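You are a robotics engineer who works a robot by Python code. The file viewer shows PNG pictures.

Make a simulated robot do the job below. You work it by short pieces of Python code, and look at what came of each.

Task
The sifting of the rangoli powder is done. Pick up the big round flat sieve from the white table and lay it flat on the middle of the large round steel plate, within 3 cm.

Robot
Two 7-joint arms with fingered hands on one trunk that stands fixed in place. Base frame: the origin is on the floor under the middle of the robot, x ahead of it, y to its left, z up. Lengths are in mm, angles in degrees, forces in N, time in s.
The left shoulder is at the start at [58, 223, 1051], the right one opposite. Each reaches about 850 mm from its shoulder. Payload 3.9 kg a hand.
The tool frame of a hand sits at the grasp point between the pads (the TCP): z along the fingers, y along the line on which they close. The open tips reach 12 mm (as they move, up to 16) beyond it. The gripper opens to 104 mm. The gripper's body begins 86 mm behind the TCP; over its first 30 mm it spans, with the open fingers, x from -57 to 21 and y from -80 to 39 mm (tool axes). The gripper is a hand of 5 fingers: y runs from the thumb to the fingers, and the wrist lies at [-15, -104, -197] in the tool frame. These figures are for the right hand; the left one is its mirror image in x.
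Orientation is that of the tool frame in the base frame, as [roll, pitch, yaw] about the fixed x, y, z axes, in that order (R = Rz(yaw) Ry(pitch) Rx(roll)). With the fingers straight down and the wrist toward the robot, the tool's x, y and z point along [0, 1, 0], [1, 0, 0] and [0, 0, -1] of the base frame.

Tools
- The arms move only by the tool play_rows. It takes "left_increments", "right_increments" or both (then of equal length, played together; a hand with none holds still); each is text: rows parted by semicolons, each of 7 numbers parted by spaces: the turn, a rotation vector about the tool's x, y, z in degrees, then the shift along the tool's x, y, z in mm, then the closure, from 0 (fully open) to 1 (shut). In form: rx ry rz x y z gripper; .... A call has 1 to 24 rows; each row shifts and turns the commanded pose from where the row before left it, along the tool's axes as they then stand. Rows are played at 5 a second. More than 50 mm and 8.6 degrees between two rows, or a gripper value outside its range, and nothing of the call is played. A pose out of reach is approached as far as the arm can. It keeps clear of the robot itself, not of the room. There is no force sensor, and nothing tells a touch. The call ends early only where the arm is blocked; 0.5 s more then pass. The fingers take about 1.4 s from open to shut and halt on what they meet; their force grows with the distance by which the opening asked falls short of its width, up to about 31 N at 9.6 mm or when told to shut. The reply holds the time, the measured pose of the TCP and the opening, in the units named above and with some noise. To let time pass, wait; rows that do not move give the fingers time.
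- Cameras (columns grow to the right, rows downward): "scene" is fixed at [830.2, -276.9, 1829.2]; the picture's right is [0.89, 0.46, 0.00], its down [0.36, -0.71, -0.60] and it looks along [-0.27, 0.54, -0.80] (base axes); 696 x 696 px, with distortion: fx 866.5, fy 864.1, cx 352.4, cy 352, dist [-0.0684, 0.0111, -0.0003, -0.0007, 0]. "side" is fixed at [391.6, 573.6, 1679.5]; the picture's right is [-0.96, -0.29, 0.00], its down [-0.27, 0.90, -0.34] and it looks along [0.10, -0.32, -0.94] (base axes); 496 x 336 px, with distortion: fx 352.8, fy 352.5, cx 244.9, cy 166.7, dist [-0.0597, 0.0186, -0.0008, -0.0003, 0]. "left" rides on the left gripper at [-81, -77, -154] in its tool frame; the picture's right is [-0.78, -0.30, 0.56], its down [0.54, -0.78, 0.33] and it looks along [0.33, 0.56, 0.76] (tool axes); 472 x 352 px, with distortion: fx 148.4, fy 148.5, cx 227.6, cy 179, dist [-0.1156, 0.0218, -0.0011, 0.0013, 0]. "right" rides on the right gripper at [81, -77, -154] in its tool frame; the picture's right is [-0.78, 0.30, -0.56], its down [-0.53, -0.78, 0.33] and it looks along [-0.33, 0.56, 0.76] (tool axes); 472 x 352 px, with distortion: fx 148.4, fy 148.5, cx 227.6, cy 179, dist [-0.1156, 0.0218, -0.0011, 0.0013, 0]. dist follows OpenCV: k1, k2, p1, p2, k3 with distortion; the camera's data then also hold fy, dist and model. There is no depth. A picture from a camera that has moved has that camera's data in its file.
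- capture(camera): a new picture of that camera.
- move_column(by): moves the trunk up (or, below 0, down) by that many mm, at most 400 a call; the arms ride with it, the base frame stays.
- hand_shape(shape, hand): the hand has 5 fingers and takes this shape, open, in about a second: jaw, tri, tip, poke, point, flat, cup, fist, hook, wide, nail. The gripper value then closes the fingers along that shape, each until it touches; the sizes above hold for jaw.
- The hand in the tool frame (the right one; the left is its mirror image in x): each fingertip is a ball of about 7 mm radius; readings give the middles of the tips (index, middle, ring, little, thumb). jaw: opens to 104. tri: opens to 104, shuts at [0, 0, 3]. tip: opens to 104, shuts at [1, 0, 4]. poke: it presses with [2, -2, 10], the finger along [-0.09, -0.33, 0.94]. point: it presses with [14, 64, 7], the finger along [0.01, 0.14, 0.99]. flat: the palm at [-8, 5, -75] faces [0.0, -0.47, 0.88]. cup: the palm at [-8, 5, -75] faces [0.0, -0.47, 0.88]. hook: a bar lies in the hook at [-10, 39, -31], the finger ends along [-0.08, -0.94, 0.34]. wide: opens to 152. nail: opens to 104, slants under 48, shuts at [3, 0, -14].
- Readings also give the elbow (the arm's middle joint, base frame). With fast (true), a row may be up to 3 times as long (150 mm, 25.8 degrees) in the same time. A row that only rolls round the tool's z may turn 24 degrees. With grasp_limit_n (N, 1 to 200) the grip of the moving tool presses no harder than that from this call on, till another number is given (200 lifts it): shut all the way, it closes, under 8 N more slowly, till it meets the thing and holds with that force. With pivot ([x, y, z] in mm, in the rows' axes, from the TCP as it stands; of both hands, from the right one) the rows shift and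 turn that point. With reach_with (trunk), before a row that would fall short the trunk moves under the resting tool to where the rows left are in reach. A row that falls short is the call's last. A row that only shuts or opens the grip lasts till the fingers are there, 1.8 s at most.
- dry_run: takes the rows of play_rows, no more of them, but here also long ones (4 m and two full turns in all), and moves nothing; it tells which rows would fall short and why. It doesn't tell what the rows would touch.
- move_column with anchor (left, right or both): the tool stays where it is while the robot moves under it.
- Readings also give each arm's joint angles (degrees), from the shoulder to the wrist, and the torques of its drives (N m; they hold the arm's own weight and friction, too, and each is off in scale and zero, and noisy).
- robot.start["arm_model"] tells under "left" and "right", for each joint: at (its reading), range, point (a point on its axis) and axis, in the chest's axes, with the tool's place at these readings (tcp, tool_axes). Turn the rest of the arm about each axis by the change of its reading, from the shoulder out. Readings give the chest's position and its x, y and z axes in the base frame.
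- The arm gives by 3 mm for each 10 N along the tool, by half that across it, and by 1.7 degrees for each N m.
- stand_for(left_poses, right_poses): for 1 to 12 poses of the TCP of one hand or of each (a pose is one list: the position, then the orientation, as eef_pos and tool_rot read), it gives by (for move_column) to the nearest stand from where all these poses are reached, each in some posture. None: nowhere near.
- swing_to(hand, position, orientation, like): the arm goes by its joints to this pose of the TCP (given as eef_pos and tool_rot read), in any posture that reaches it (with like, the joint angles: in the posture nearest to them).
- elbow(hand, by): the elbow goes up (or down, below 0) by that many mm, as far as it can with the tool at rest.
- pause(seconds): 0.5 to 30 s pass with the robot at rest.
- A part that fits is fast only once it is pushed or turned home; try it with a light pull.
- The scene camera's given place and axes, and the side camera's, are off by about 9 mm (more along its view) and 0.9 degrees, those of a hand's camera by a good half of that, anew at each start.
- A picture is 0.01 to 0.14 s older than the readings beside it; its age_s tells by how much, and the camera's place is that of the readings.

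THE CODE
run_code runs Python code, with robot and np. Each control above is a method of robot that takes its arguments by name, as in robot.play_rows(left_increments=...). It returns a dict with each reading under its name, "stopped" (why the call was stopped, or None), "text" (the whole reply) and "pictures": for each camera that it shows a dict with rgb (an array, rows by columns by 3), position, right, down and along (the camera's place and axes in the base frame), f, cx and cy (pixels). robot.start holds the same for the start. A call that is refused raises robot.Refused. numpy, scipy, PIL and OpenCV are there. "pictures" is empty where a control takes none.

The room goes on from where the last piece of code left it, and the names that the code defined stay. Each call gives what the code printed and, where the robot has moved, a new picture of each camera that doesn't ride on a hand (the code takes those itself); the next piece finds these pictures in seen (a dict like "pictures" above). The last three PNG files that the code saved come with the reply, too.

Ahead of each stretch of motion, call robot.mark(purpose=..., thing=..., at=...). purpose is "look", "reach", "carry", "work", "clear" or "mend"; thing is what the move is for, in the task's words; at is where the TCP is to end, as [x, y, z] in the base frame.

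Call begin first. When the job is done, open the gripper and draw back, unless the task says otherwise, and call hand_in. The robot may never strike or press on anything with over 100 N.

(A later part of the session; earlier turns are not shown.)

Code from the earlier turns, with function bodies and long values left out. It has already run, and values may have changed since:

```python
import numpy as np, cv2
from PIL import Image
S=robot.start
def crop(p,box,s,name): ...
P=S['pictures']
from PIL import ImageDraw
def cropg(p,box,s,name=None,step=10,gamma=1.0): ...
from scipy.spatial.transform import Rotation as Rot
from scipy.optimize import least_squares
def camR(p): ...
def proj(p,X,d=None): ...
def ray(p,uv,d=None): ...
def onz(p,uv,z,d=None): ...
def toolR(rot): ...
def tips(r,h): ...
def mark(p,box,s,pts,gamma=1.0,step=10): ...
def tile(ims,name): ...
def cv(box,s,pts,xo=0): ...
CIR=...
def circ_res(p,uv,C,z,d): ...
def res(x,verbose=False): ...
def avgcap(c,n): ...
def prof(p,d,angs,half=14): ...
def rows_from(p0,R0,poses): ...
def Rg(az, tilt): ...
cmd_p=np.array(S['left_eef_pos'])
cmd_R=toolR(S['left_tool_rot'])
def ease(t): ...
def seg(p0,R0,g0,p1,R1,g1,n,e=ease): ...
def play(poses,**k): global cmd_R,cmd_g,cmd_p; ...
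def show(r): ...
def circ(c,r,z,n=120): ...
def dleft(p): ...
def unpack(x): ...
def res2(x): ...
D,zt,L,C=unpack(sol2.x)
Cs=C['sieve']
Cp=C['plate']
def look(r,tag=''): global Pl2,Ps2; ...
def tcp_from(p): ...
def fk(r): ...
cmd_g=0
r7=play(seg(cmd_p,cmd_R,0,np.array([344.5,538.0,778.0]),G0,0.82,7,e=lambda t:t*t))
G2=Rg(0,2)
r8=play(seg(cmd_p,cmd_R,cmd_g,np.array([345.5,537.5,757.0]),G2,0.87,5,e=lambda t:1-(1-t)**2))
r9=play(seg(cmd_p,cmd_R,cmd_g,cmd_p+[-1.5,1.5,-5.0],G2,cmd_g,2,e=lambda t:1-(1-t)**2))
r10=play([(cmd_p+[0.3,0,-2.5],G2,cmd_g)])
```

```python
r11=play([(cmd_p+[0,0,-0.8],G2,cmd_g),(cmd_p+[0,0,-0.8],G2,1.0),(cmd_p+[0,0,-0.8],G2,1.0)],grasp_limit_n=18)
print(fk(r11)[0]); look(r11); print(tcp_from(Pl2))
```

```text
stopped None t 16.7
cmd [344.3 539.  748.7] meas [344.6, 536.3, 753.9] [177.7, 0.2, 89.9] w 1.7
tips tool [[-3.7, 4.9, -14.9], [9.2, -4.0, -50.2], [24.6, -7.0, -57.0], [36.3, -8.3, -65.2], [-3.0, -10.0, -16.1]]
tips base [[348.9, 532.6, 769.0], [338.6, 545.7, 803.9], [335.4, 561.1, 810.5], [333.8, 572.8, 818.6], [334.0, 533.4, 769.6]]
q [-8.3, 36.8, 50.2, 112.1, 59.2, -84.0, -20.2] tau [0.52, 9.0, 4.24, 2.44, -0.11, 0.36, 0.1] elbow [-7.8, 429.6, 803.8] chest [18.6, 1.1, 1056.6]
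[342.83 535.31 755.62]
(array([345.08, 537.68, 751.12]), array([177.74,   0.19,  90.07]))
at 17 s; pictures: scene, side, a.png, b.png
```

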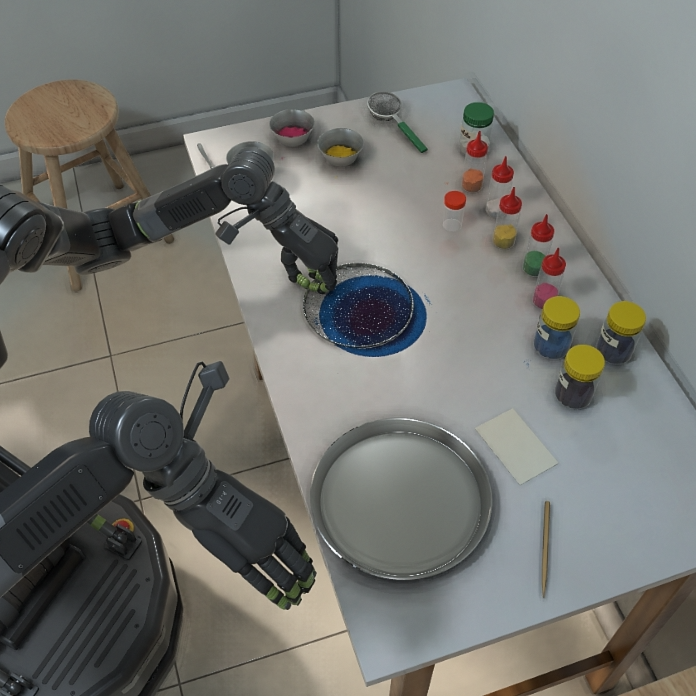

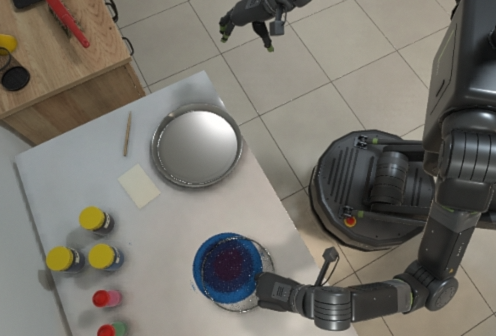

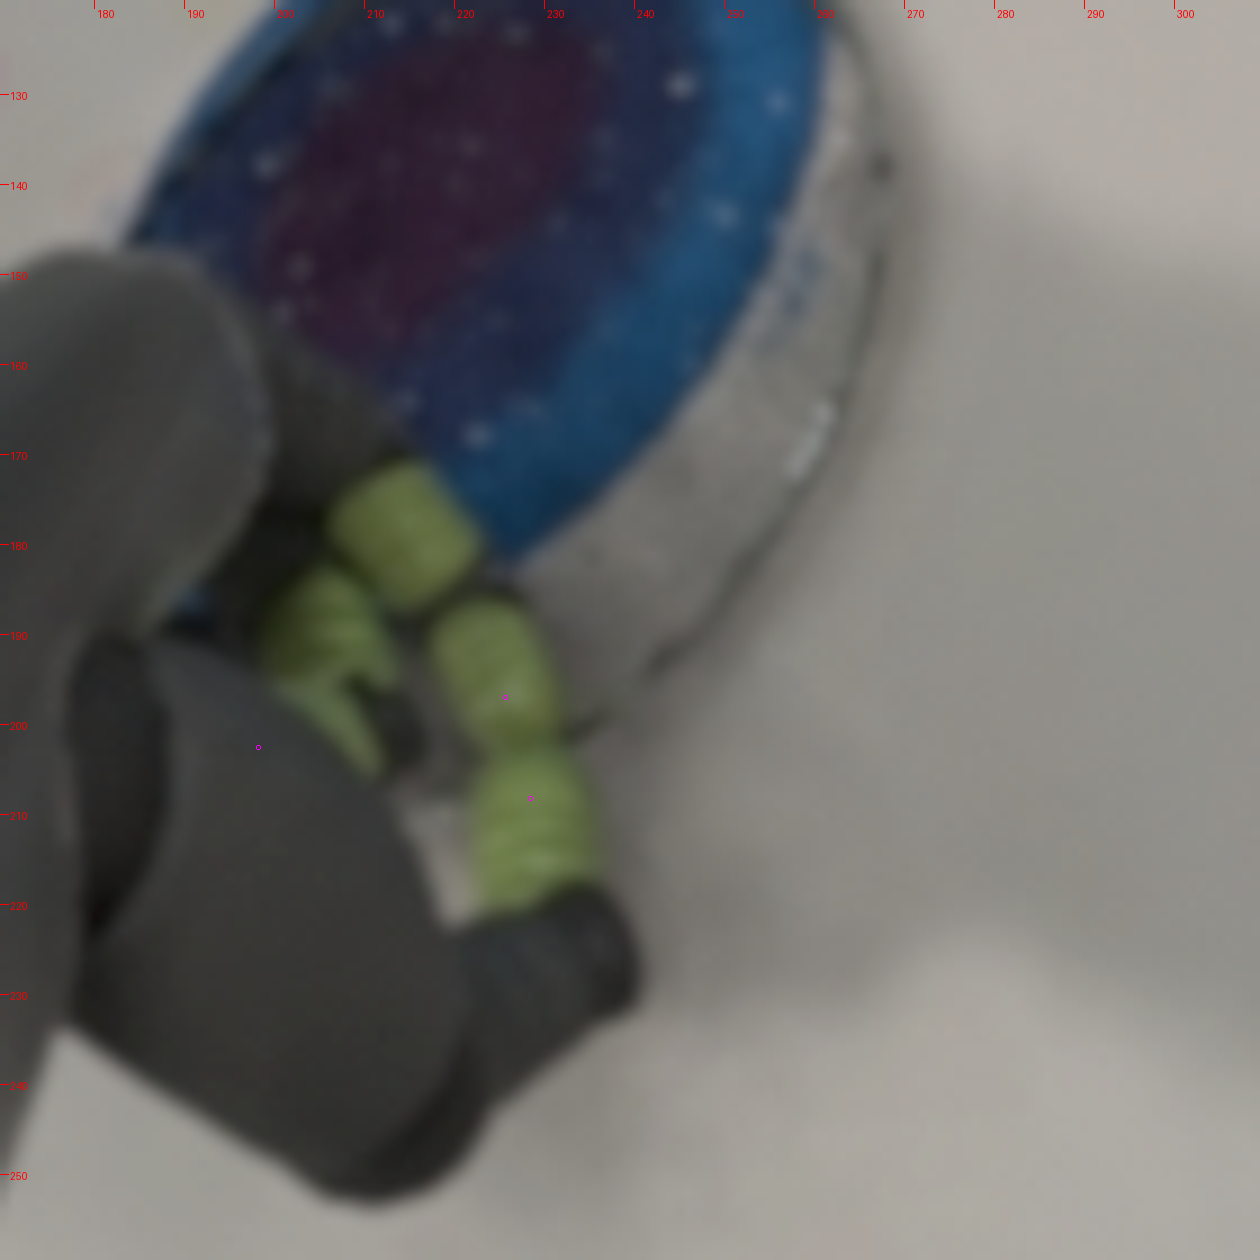

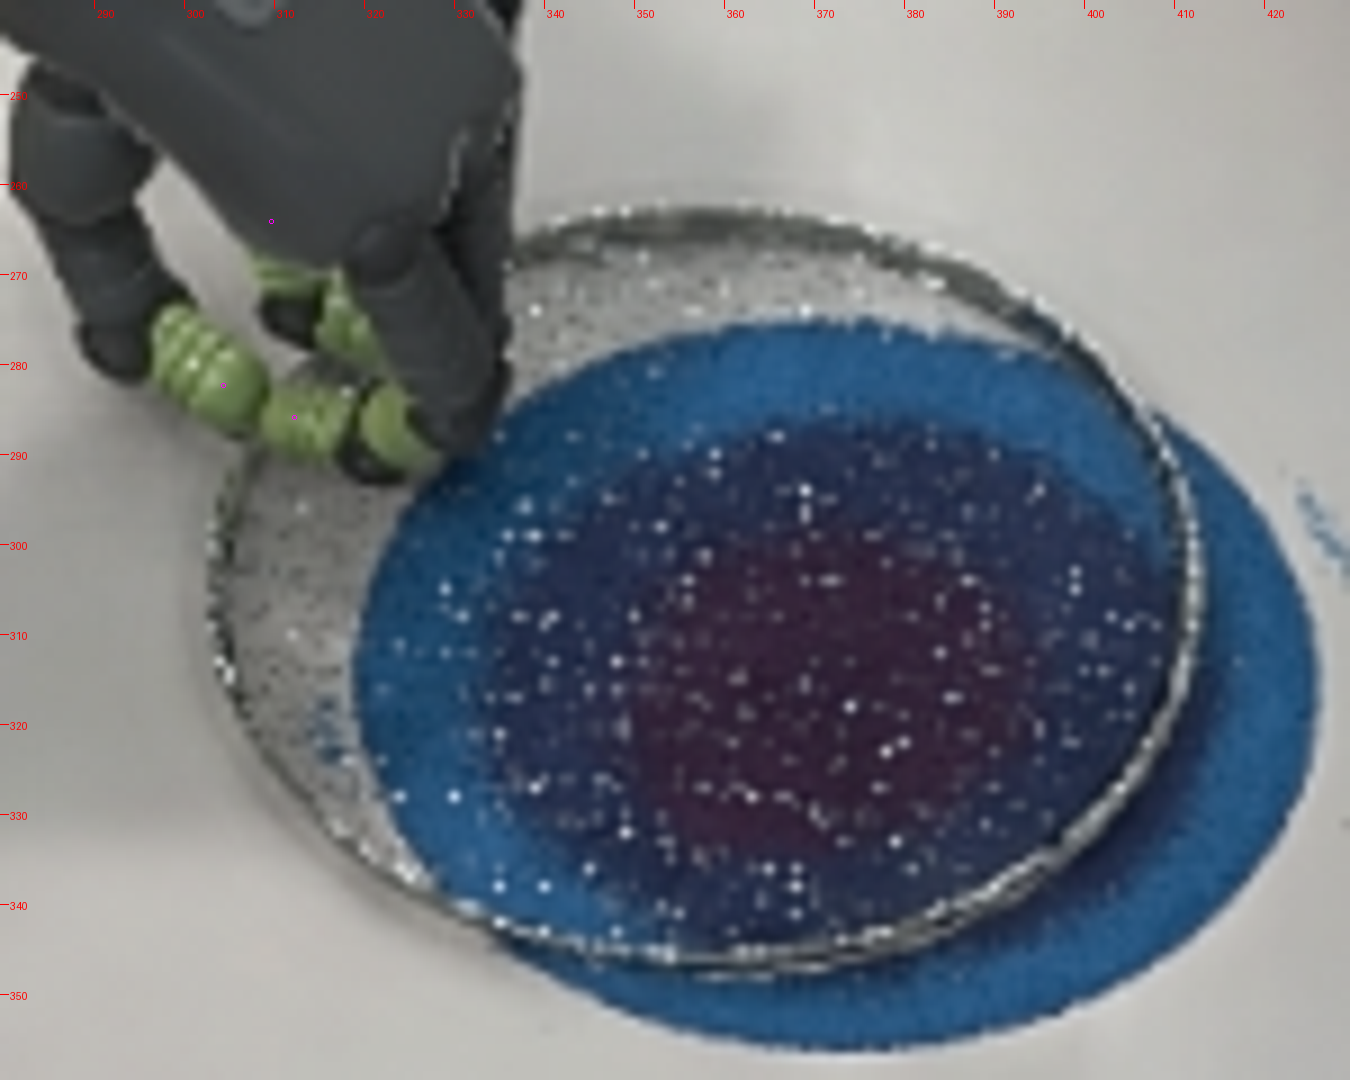

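```python
robot.mark(purpose='carry',thing='big round flat sieve',at=[float(Cp[0]-88),float(Cp[1]),756.0])
r12=play(seg(cmd_p,cmd_R,1,cmd_p+[0,0,24],G2,1,5))
look(r12); print(tcp_from(Pl2))
```

```text
stopped None t 18.4
cmd [344.3 539.  772.7] meas [343.4, 536.5, 777.5] [177.8, 0.1, 89.9] w 0.2
tips tool [[-5.0, 2.8, -14.5], [8.0, -3.7, -55.2], [24.5, -5.5, -61.8], [36.8, -5.2, -67.4], [-1.5, -7.0, -16.0]]
tips base [[345.6, 531.5, 792.1], [337.6, 544.6, 832.5], [335.6, 561.1, 839.0], [335.7, 573.4, 844.6], [335.8, 535.0, 793.2]]
q [-7.9, 39.0, 51.8, 113.5, 60.7, -86.9, -18.0] tau [1.9, 10.42, 5.49, 2.96, 0.25, 0.9, 0.23] elbow [-2.5, 440.5, 814.3] chest [18.8, 1.6, 1056.6]
(array([342.84, 539.02, 774.27]), array([177.95,   0.1 ,  90.08]))
at 18 s; pictures: scene, side, a.png, b.png
```

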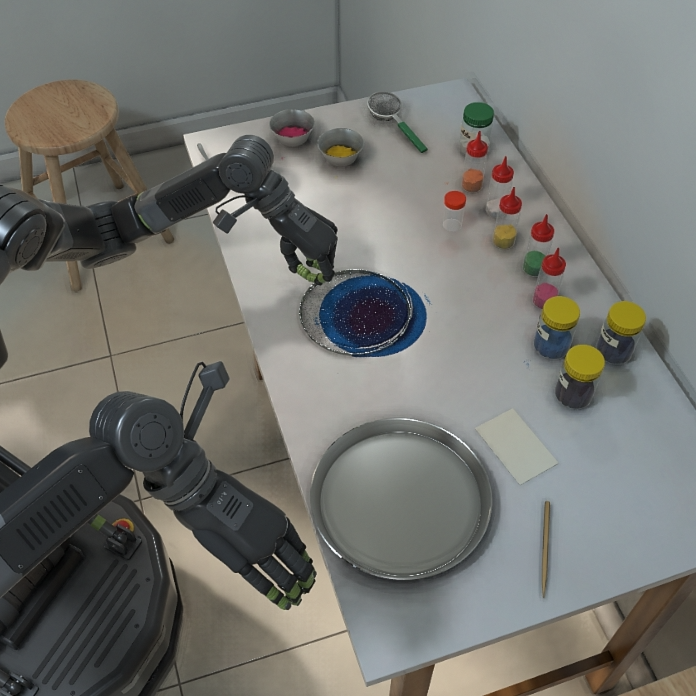

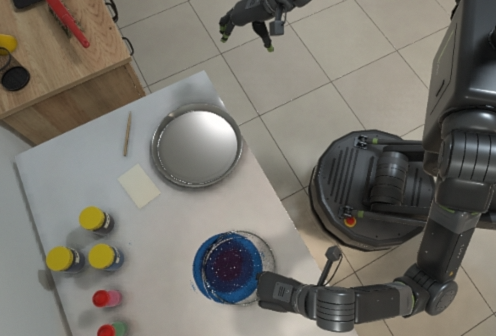

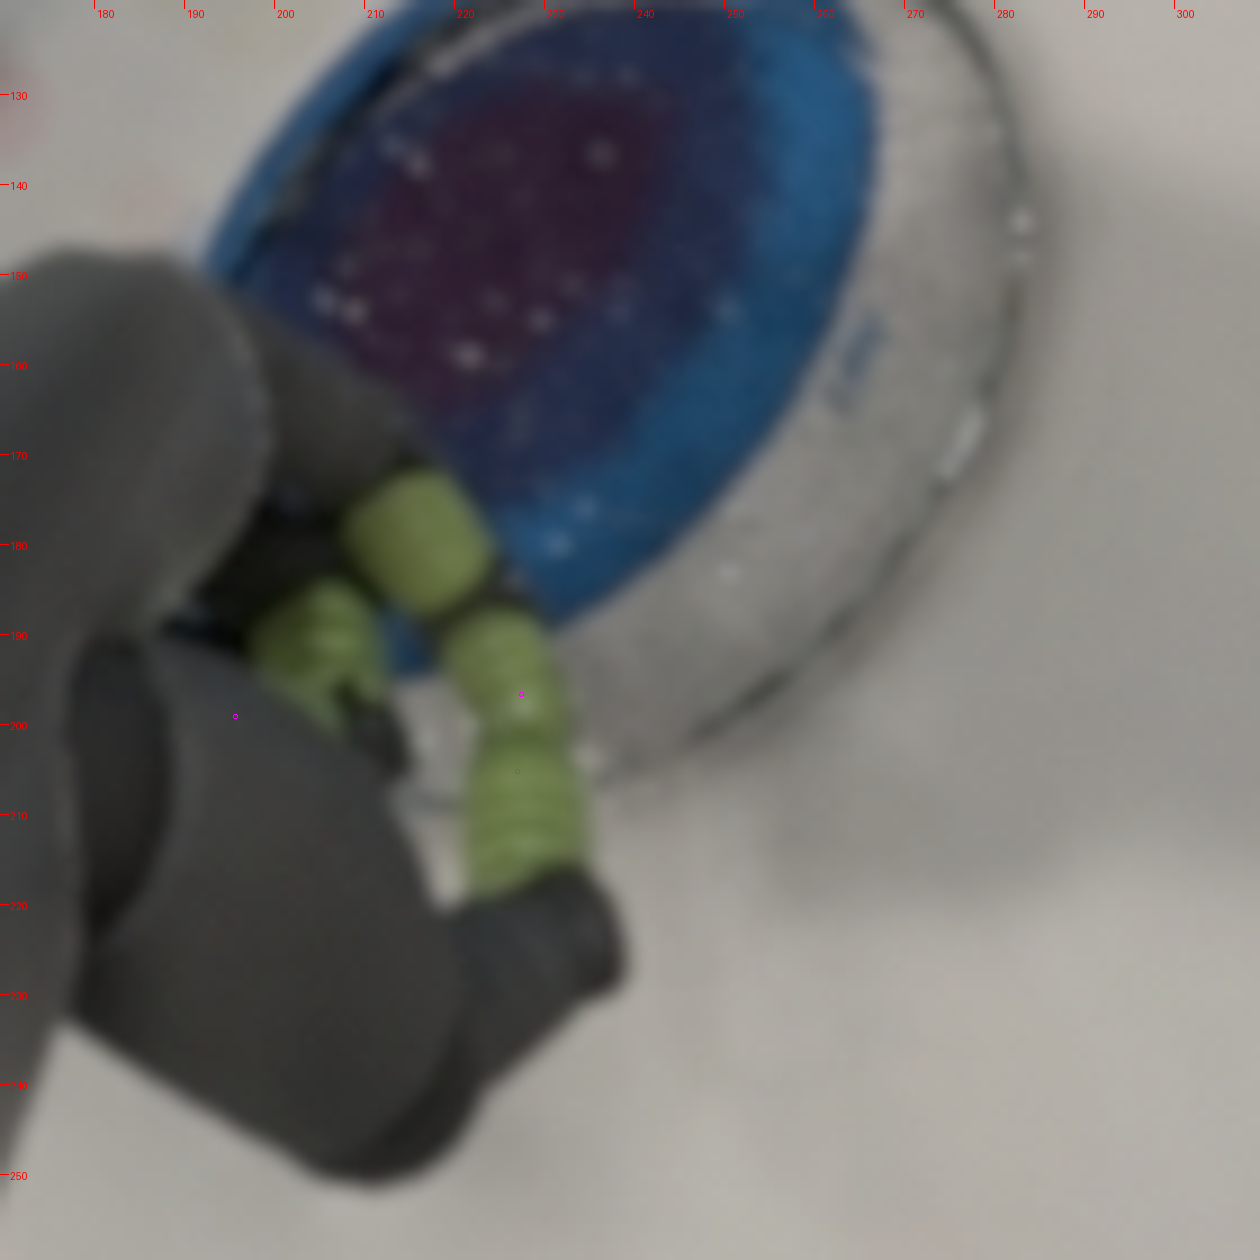

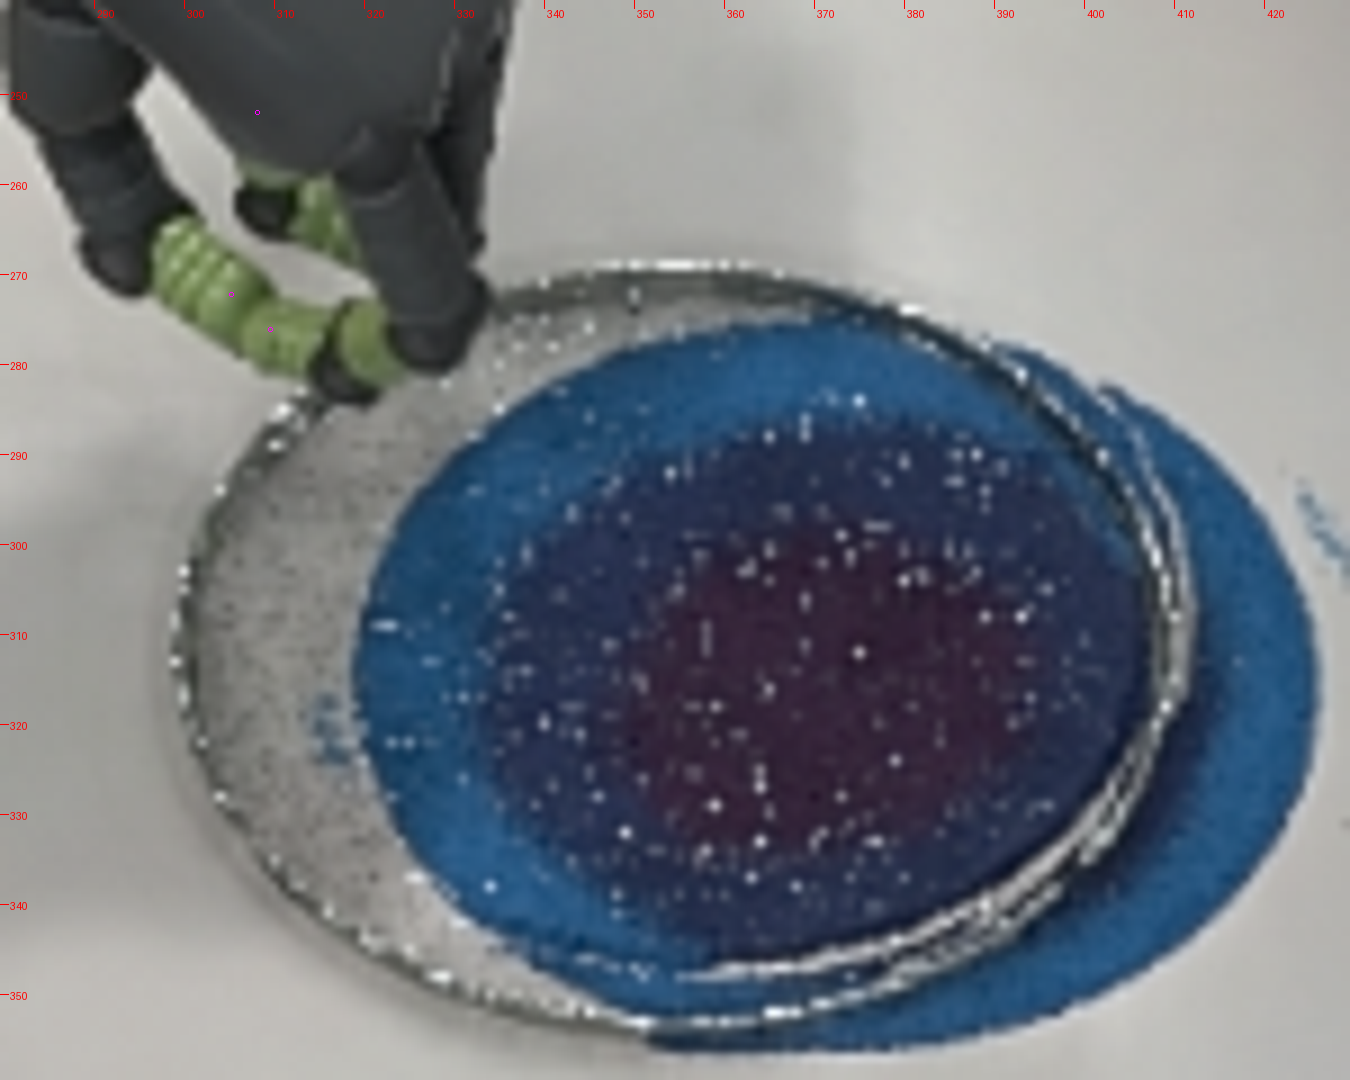

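```python
Ps3,_=avgcap('scene',5); Pd3,_=avgcap('side',5); Pl3,_=avgcap('left',4)
def rect(p,d,z,box,s):
    xs=np.arange(box[0],box[1],1/s); ys=np.arange(box[3],box[2],-1/s)
    X,Y=np.meshgrid(xs,ys); uv=proj(p,np.c_[X.ravel(),Y.ravel(),np.full(X.size,z)],d).reshape(*X.shape,2).astype(np.float32)
    im=Image.fromarray(cv2.remap(p['rgb'],uv[...,0],uv[...,1],cv2.INTER_CUBIC)); dr=ImageDraw.Draw(im)
    for x in range(box[0],box[1],20): dr.line([((x-box[0])*s,0),((x-box[0])*s,6)],fill='red'); dr.text(((x-box[0])*s+2,6),str(x),fill='red')
    for y in range(box[2],box[3],20): dr.line([(0,(box[3]-y)*s),(6,(box[3]-y)*s)],fill='red'); dr.text((8,(box[3]-y)*s-5),str(y),fill='red')
    return im
bx=(320,560,400,640)
tile([rect(Ps3,D['scene'],zt+6.5,bx,3),rect(Pd3,D['side'],zt+6.5,bx,3)],'a.png')
cropg(Ps3,(290,255,440,365),10,'b.png',gamma=0.8)
bx2=(100,1000,-40,1100)
rect(P['scene'],D['scene'],zt,bx2,1).save('c.png')
```

```text
at 18 s; pictures: a.png, b.png, c.png
```

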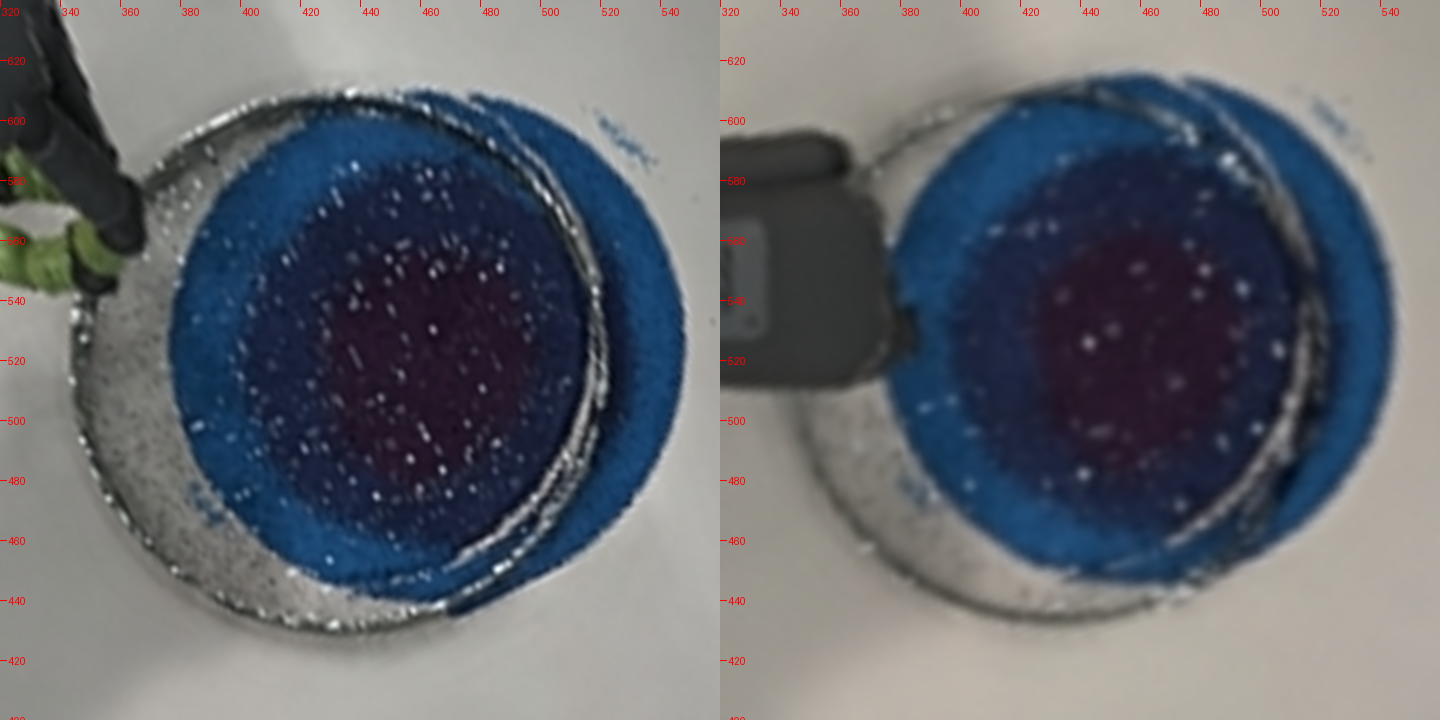

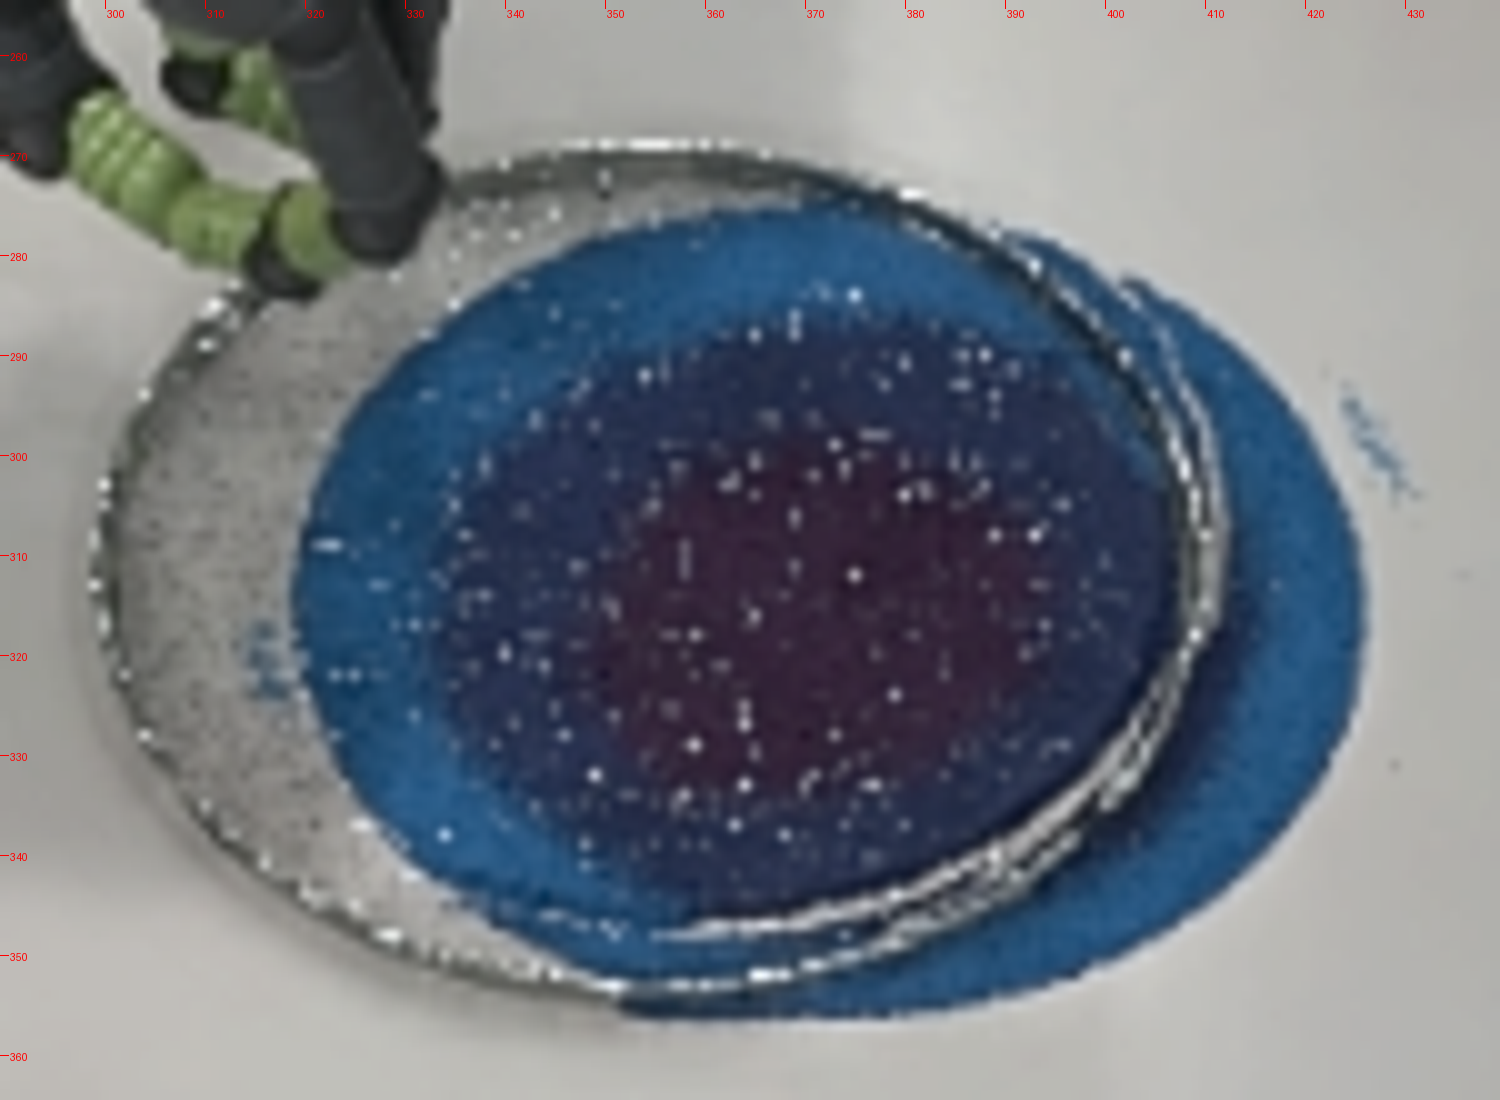

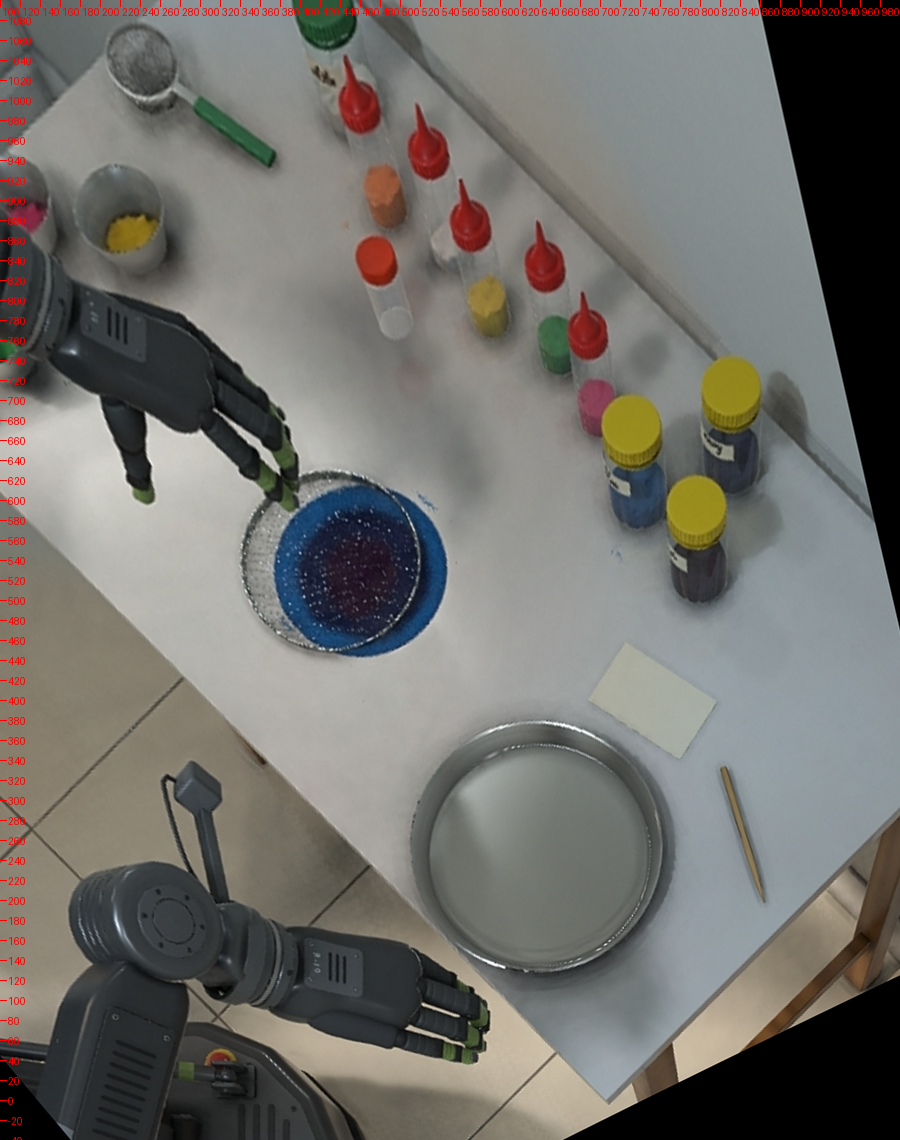

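```python
def Rh(hand,a,L):
    u=np.array([np.cos(np.radians(a)),np.sin(np.radians(a)),0]); l=np.radians(L)
    z=-np.cos(l)*np.array([0,0,1.])-np.sin(l)*u; o=np.cos(l)*u-np.sin(l)*np.array([0,0,1.])
    x=o if hand=='left' else -o
    return np.array([x,np.cross(z,x),z]).T
def pose(hand,c,a,L,rr,z):
    R=Rh(hand,a,L); u=np.array([np.cos(np.radians(a)),np.sin(np.radians(a)),0])
    return np.array([c[0],c[1],z])+rr*u-R@np.array([0,0,3.5]),R
def pl(p,R): return [float(v) for v in [*p,*Rot.from_matrix(R).as_euler('xyz',degrees=True)]]
c1=np.array([432.,521.])
for a in (95,103):
  for L in (10,20,30):
    lp=[pl(*pose('left',c1,a,L,94,768)),pl(*pose('left',c1,a,L+35,94,810))]
    rp=[pl(*pose('right',c1,a+180,L,94,768)),pl(*pose('right',c1,a+180,L+35,94,810))]
    try: print(a,L,robot.stand_for(left_poses=lp,right_poses=rp)['text'][:300])
    except Exception as e: print(a,L,e)
for a in (103,115,130):
    L=15
    lp=[pl(*pose('left',Cp,a,L,94,770)),pl(*pose('left',Cp,a,L+35,94,810))]
    rp=[pl(*pose('right',Cp,a+180,L,94,770)),pl(*pose('right',Cp,a+180,L+35,94,810))]
    print('plate',a,robot.stand_for(left_poses=lp,right_poses=rp)['text'][:300])
```

```text
95 10 by: None
95 20 by: None
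95 30 by: None
103 10 by: None
103 20 by: None
103 30 by: None
plate 103 by: -100.0
plate 115 by: -100.0
plate 130 by: None
at 18 s; pictures: scene, side
```

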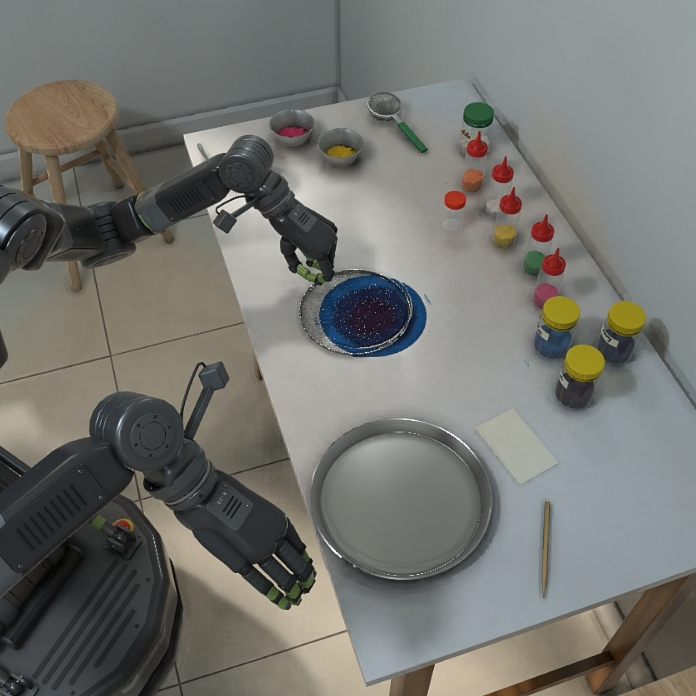

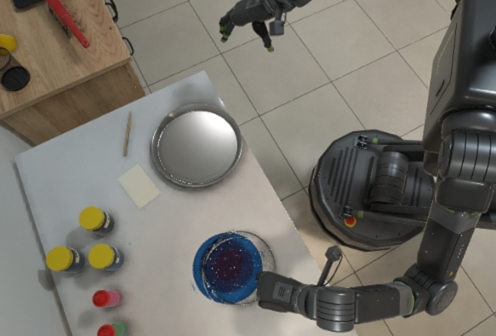

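```python
def fkq(hand,q,pc,Rc,full=False):
    A=S['arm_model'][hand]; dq=np.radians(np.array(q)-np.array(A['at']))
    R=np.eye(3); t=np.zeros(3); pts=[]; axs=[]
    for i in range(7):
        p=R@np.array(A['point'][i])+t; a=R@np.array(A['axis'][i]); a=a/np.linalg.norm(a); pts.append(Rc@p+pc); axs.append(Rc@a)
        K=np.array([[0,-a[2],a[1]],[a[2],0,-a[0]],[-a[1],a[0],0]]); Q=np.eye(3)+np.sin(dq[i])*K+(1-np.cos(dq[i]))*K@K
        R=Q@R; t=Q@(t-p)+p
    tcp=Rc@(R@np.array(A['tcp'])+t)+pc; Rt=Rc@R@np.array(A['tool_axes']).T
    return (tcp,Rt,np.array(pts),np.array(axs)) if full else (tcp,Rt)
pc0=np.array(r12['chest position']); Rc0=np.array(r12['chest axes']).T
print(fkq('right',r12['right_joint angles'],pc0,Rc0,True), r12['right_eef_pos'],r12['right_tool_rot'])
def ik(hand,p,R,pc,Rc,q0,margin=3):
    rg=np.array(S['arm_model'][hand]['range']); lo=rg[:,0]+margin; hi=rg[:,1]-margin
    def f(q):
        t,Rt=fkq(hand,q,pc,Rc); return np.r_[t-p,np.degrees(Rot.from_matrix(Rt@R.T).as_rotvec())*3,(q-q0)*0.002]
    s=least_squares(f,np.clip(q0,lo+.1,hi-.1),bounds=(lo,hi),max_nfev=60); return s.x,np.linalg.norm(s.fun[:6])
qR=np.array(r12['right_joint angles']); qL=np.array(r12['left_joint angles'])
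for a in (255,270,283):
  for L in (20,35,50,65):
    p,R=pose('right',c1,a,L,94,768)
    q,e=ik('right',p,R,pc0,Rc0,qR); print(a,L,q.round(0),round(e,1), (p+R@[-15,-104,-197]).round(0))
```

```text
(array([562.04,  17.48, 956.04]), array([[-0.,  1., -0.],
       [ 1.,  0.,  0.],
       [ 0., -0., -1.]]), array([[  56.68, -154.11, 1050.56],
       [  56.66, -223.61, 1050.6 ],
       [ 147.36, -248.  , 1079.46],
       [ 364.21, -285.71, 1146.91],
       [ 406.8 , -196.76, 1153.02],
       [ 458.04,    2.36, 1153.48],
       [ 491.04,    2.36, 1109.52]]), array([[-0.  , -1.  , -0.  ],
       [ 0.3 ,  0.  , -0.95],
       [ 0.92, -0.25,  0.29],
       [-0.29,  0.07,  0.96],
       [ 0.25,  0.97,  0.  ],
       [-0.78,  0.2 , -0.59],
       [ 0.6 ,  0.  , -0.8 ]])) [565.2, 20.1, 954.9] [-180.0, 0.2, 90.0]
255 20 [  72.  -20.  -90.   76. -160.   63.  -60.] 109.6 [286. 377. 951.]
255 35 [  73.  -20.  -93.   74. -161.   57.  -51.] 86.4 [274. 334. 924.]
255 50 [  76.  -20.  -96.   73. -161.   51.  -41.] 73.2 [265. 299. 885.]
255 65 [  77.  -20.  -98.   71. -161.   45.  -33.] 76.5 [259. 275. 839.]
270 20 [  74.  -20.  -90.   71. -157.   55.  -73.] 90.7 [328. 344. 951.]
270 35 [  72.  -20.  -91.   69. -161.   48.  -64.] 64.8 [328. 300. 924.]
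270 50 [  73.  -20.  -93.   66. -161.   40.  -56.] 46.2 [328. 264. 885.]
270 65 [  68.  -20.  -88.   61. -161.   29.  -57.] 44.9 [328. 239. 839.]
283 20 [  76.  -20.  -90.   66. -151.   46.  -86.] 82.7 [370. 325. 951.]
283 35 [  74.  -20.  -90.   63. -153.   38.  -79.] 58.4 [380. 282. 924.]
283 50 [  71.  -20.  -90.   60. -159.   29.  -69.] 38.4 [389. 247. 885.]
283 65 [  66.  -20.  -87.   55. -161.   17.  -66.] 27.4 [394. 223. 839.]
at 18 s; pictures: none, as the robot has not moved
```

```python
b3=((290,255),10)
uv=cv(*b3,[(95,585),(104,485),(145,395),(213,305),(505,163),(650,146),(720,146),(912,194),(1035,266),(1126,356),(1185,468),(1205,535),(1195,635),(1150,730),(1080,815),(995,880),(890,938),(765,975),(690,986),(615,986),(490,968),(388,935),(305,893),(265,862),(205,805),(145,735),(124,675),(104,625)])
Q=onz(Ps3,uv,zt+Cs[3],D['scene'])[:,:2]
def fitc(Q,R=None):
    f=lambda x: np.linalg.norm(Q-x[:2],axis=1)-(x[2] if R is None else R)
    s=least_squares(f,np.r_[Q.mean(0),88.],loss='soft_l1'); return s.x,np.abs(s.fun).max()
c2,e=fitc(Q); print(c2,e)
Q0=onz(P['scene'],CIR['sieve']['scene'],zt+Cs[3],D['scene'])[:,:2]; print('start',fitc(Q0))
robot.mark(purpose='mend',thing='big round flat sieve',at=[float(c2[0]),float(c2[1]),756.0])
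tgt=np.array([c2[0],c2[1],795.0])
p0=cmd_p.copy()
poses=[(np.r_[p0[:2]+(tgt[:2]-p0[:2])*ease(t),p0[2]+(tgt[2]-p0[2])*(1-(1-t)**2)],Rg(0,2*(1-t)),1-0.3*t) for t in np.arange(1,6)/5]
r13=play(poses,grasp_limit_n=200)
r14=robot.hand_shape(shape='wide',hand='left'); cmd_g=0; show(r14)
Pl2,_=avgcap('left',3); Ps2,_=avgcap('scene',4); T=tips(r14,'left')
mark(Pl2,(140,100,330,310),6,proj(Pl2,T,dleft(Pl2)),0.7).save('a.png')
mark(Ps2,(280,220,440,360),9,proj(Ps2,T,D['scene']),0.7).save('b.png')
```

```text
[431.95 520.74  88.51] 1.6251184376573207
start (array([431.59, 535.7 ,  88.76]), np.float64(0.7138472286609101))
stopped None t 19.9
cmd [431.95 520.74 795.  ] meas [429.2, 520.4, 798.4] [179.9, 0.0, 89.7] w 31.4
tips tool [[-1.6, 23.1, -13.5], [9.7, -2.7, -46.7], [25.6, -8.1, -54.8], [36.0, -7.5, -61.4], [-1.9, -23.4, -15.4]]
tips base [[452.3, 518.7, 811.9], [426.5, 530.1, 845.1], [421.1, 546.0, 853.2], [421.8, 556.4, 859.8], [405.8, 518.6, 813.8]]
q [7.8, 49.1, 32.2, 105.8, 56.5, -85.9, -7.7] tau [5.61, 11.67, 5.6, 2.98, 0.05, 0.89, 0.21] elbow [68.8, 477.6, 845.0] chest [19.3, 1.3, 1057.2]
stopped None t 20.8
cmd [431.95 520.74 795.  ] meas [429.1, 520.4, 797.9] [179.9, 0.0, 89.7] w 148.2
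tips tool [[-6.0, 81.8, -14.3], [10.7, 78.2, -10.7], [27.8, 76.7, -13.5], [46.8, 70.6, -29.8], [0.0, -81.8, -13.1]]
tips base [[510.8, 514.0, 812.3], [507.3, 530.7, 808.7], [505.9, 547.8, 811.5], [499.9, 566.8, 827.8], [347.3, 520.8, 810.9]]
q [7.7, 49.0, 32.3, 105.8, 56.6, -85.9, -7.7] tau [5.85, 11.48, 6.39, 3.63, 0.14, 0.95, 0.13] elbow [70.4, 477.3, 844.6] chest [19.3, 1.3, 1057.2]
at 21 s; pictures: scene, side, a.png, b.png
```

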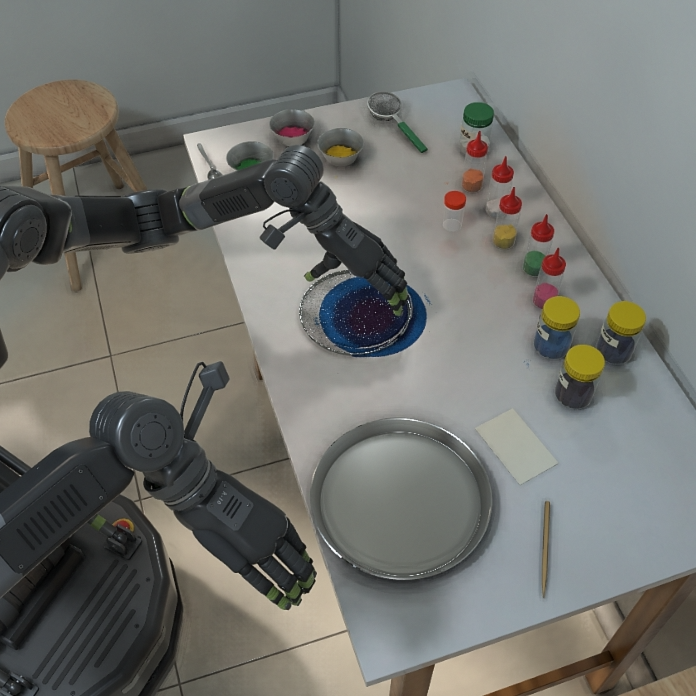

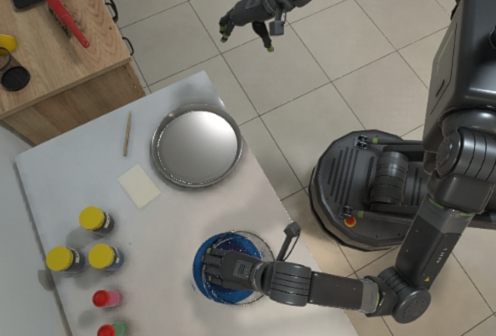

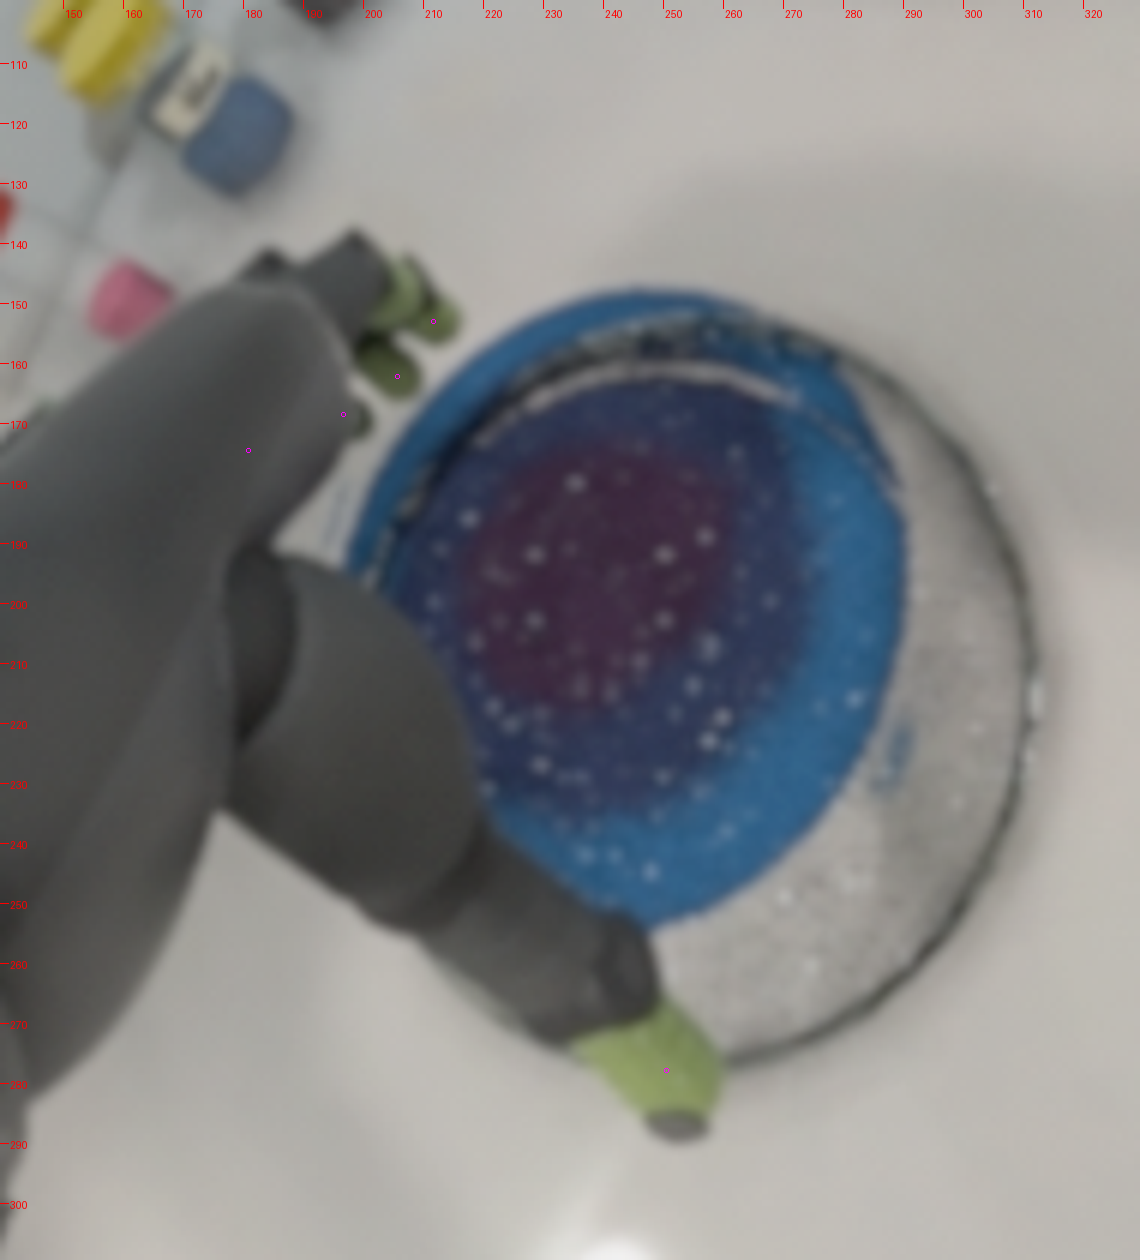

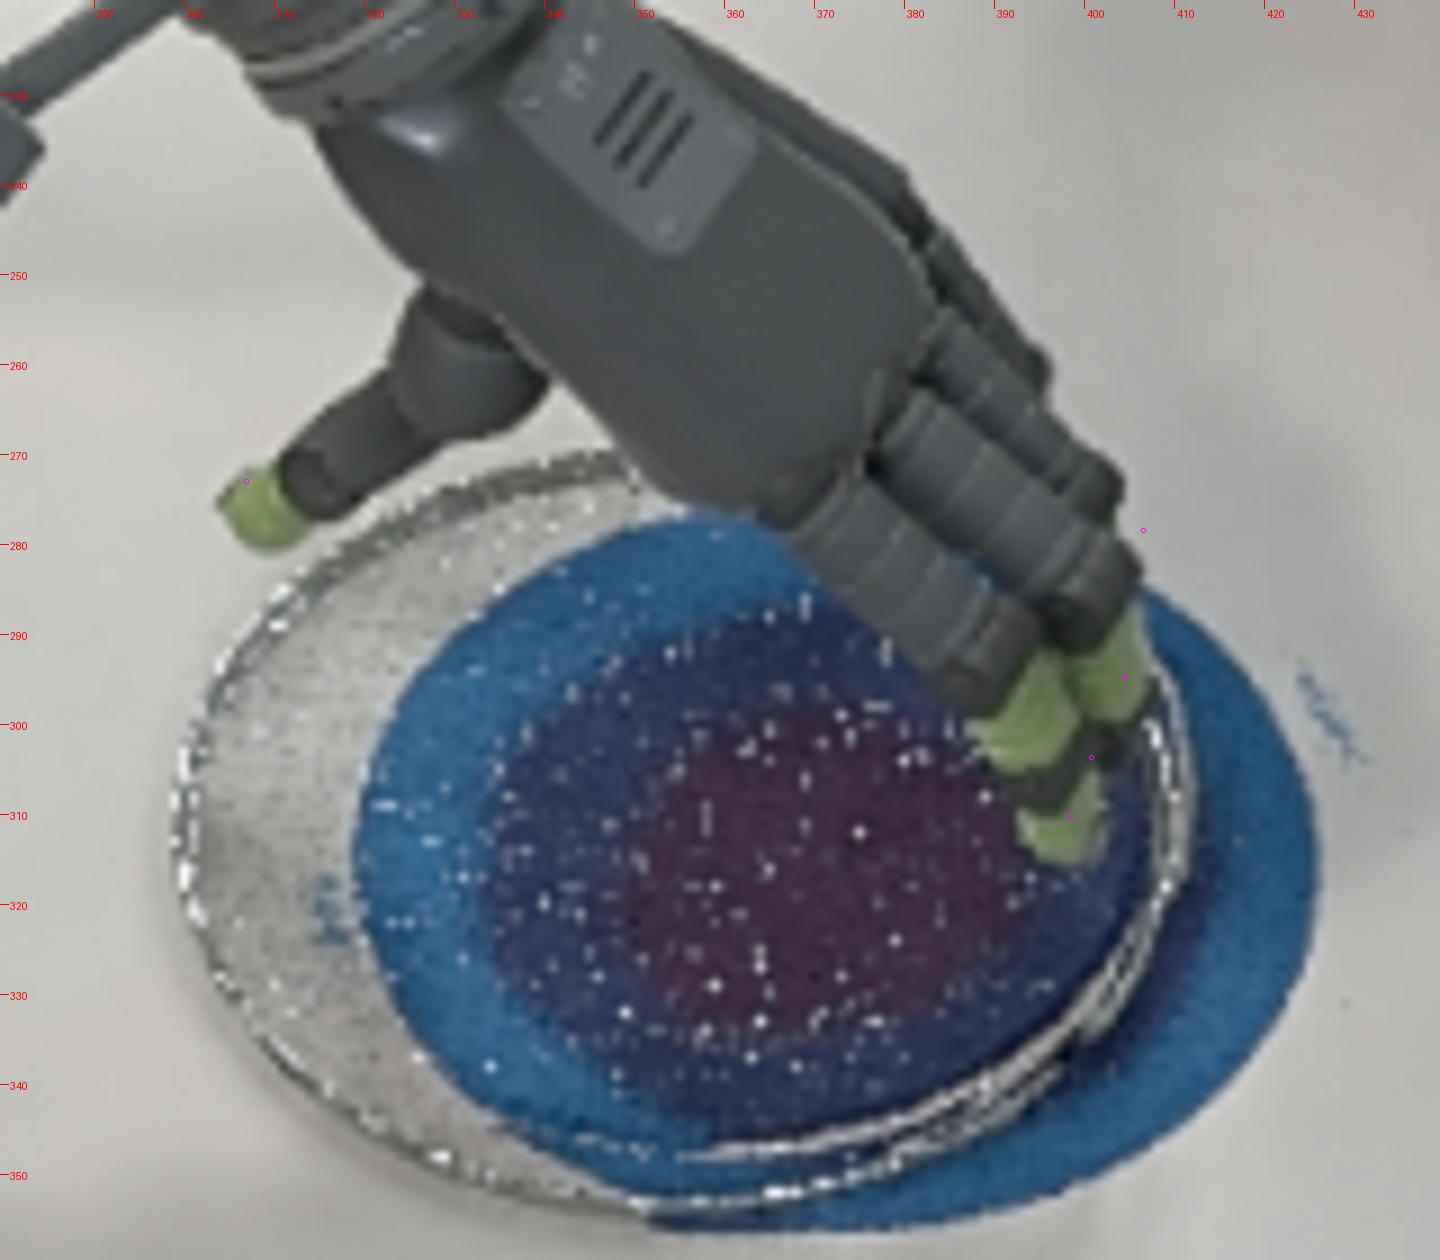

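```python
GW=Rh('left',90,-12)
tt=np.array(r14['left_fingertips']); print((tt@GW.T).round(1))
mid=(tt[0]+tt[4])/2
want=np.array([c2[0]+0.5,c2[1]+2.5,768.0])
tcp_grip=want-GW@mid; off=np.array([-2.0,-0.8,3.0]); print(tcp_grip)
r15=play(seg(cmd_p,cmd_R,0,tcp_grip-off+[0,0,14],GW,0.065,5))
def look2(r,n=3):
    global Pl2,Ps2
    Pl2,_=avgcap('left',n); Ps2,_=avgcap('scene',n); T=tips(r,'left')
    mark(Pl2,(160,110,340,310),6,proj(Pl2,T,dleft(Pl2)),0.7).save('a.png')
    mark(Ps2,(280,235,440,370),9,proj(Ps2,T,D['scene']),0.7).save('b.png')
    print('cam tcp',tcp_from(Pl2)[0]+[0,0,1.8],'fk',fk(r)[0])
look2(r15)
```

```text
[[ 81.8  -8.8  12.7]
 [ 78.2   8.2  12.7]
 [ 76.7  24.4  19. ]
 [ 70.6  39.6  38.9]
 [-81.8  -2.7  12.8]]
[432.45 529.02 755.22]
stopped None t 22.4
cmd [434.45 529.82 766.22] meas [432.9, 529.2, 768.5] [-179.8, -11.9, 89.9] w 144.2
tips tool [[-6.1, 76.9, -10.0], [11.0, 78.6, -9.9], [26.7, 79.2, -12.7], [45.1, 74.9, -33.6], [0.2, -76.2, -8.9]]
tips base [[509.8, 521.1, 776.8], [511.5, 537.8, 780.2], [512.2, 552.6, 786.2], [508.0, 566.3, 810.4], [356.7, 527.6, 777.5]]
q [4.1, 48.0, 27.4, 109.5, 44.3, -79.8, -8.1] tau [6.35, 11.46, 5.66, 3.22, -0.24, 0.76, 0.3] elbow [53.2, 472.3, 838.9] chest [19.3, 1.3, 1057.2]
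cam tcp [434.48 529.4  770.44] fk [431.65 526.78 771.59]
at 22 s; pictures: scene, side, a.png, b.png
```

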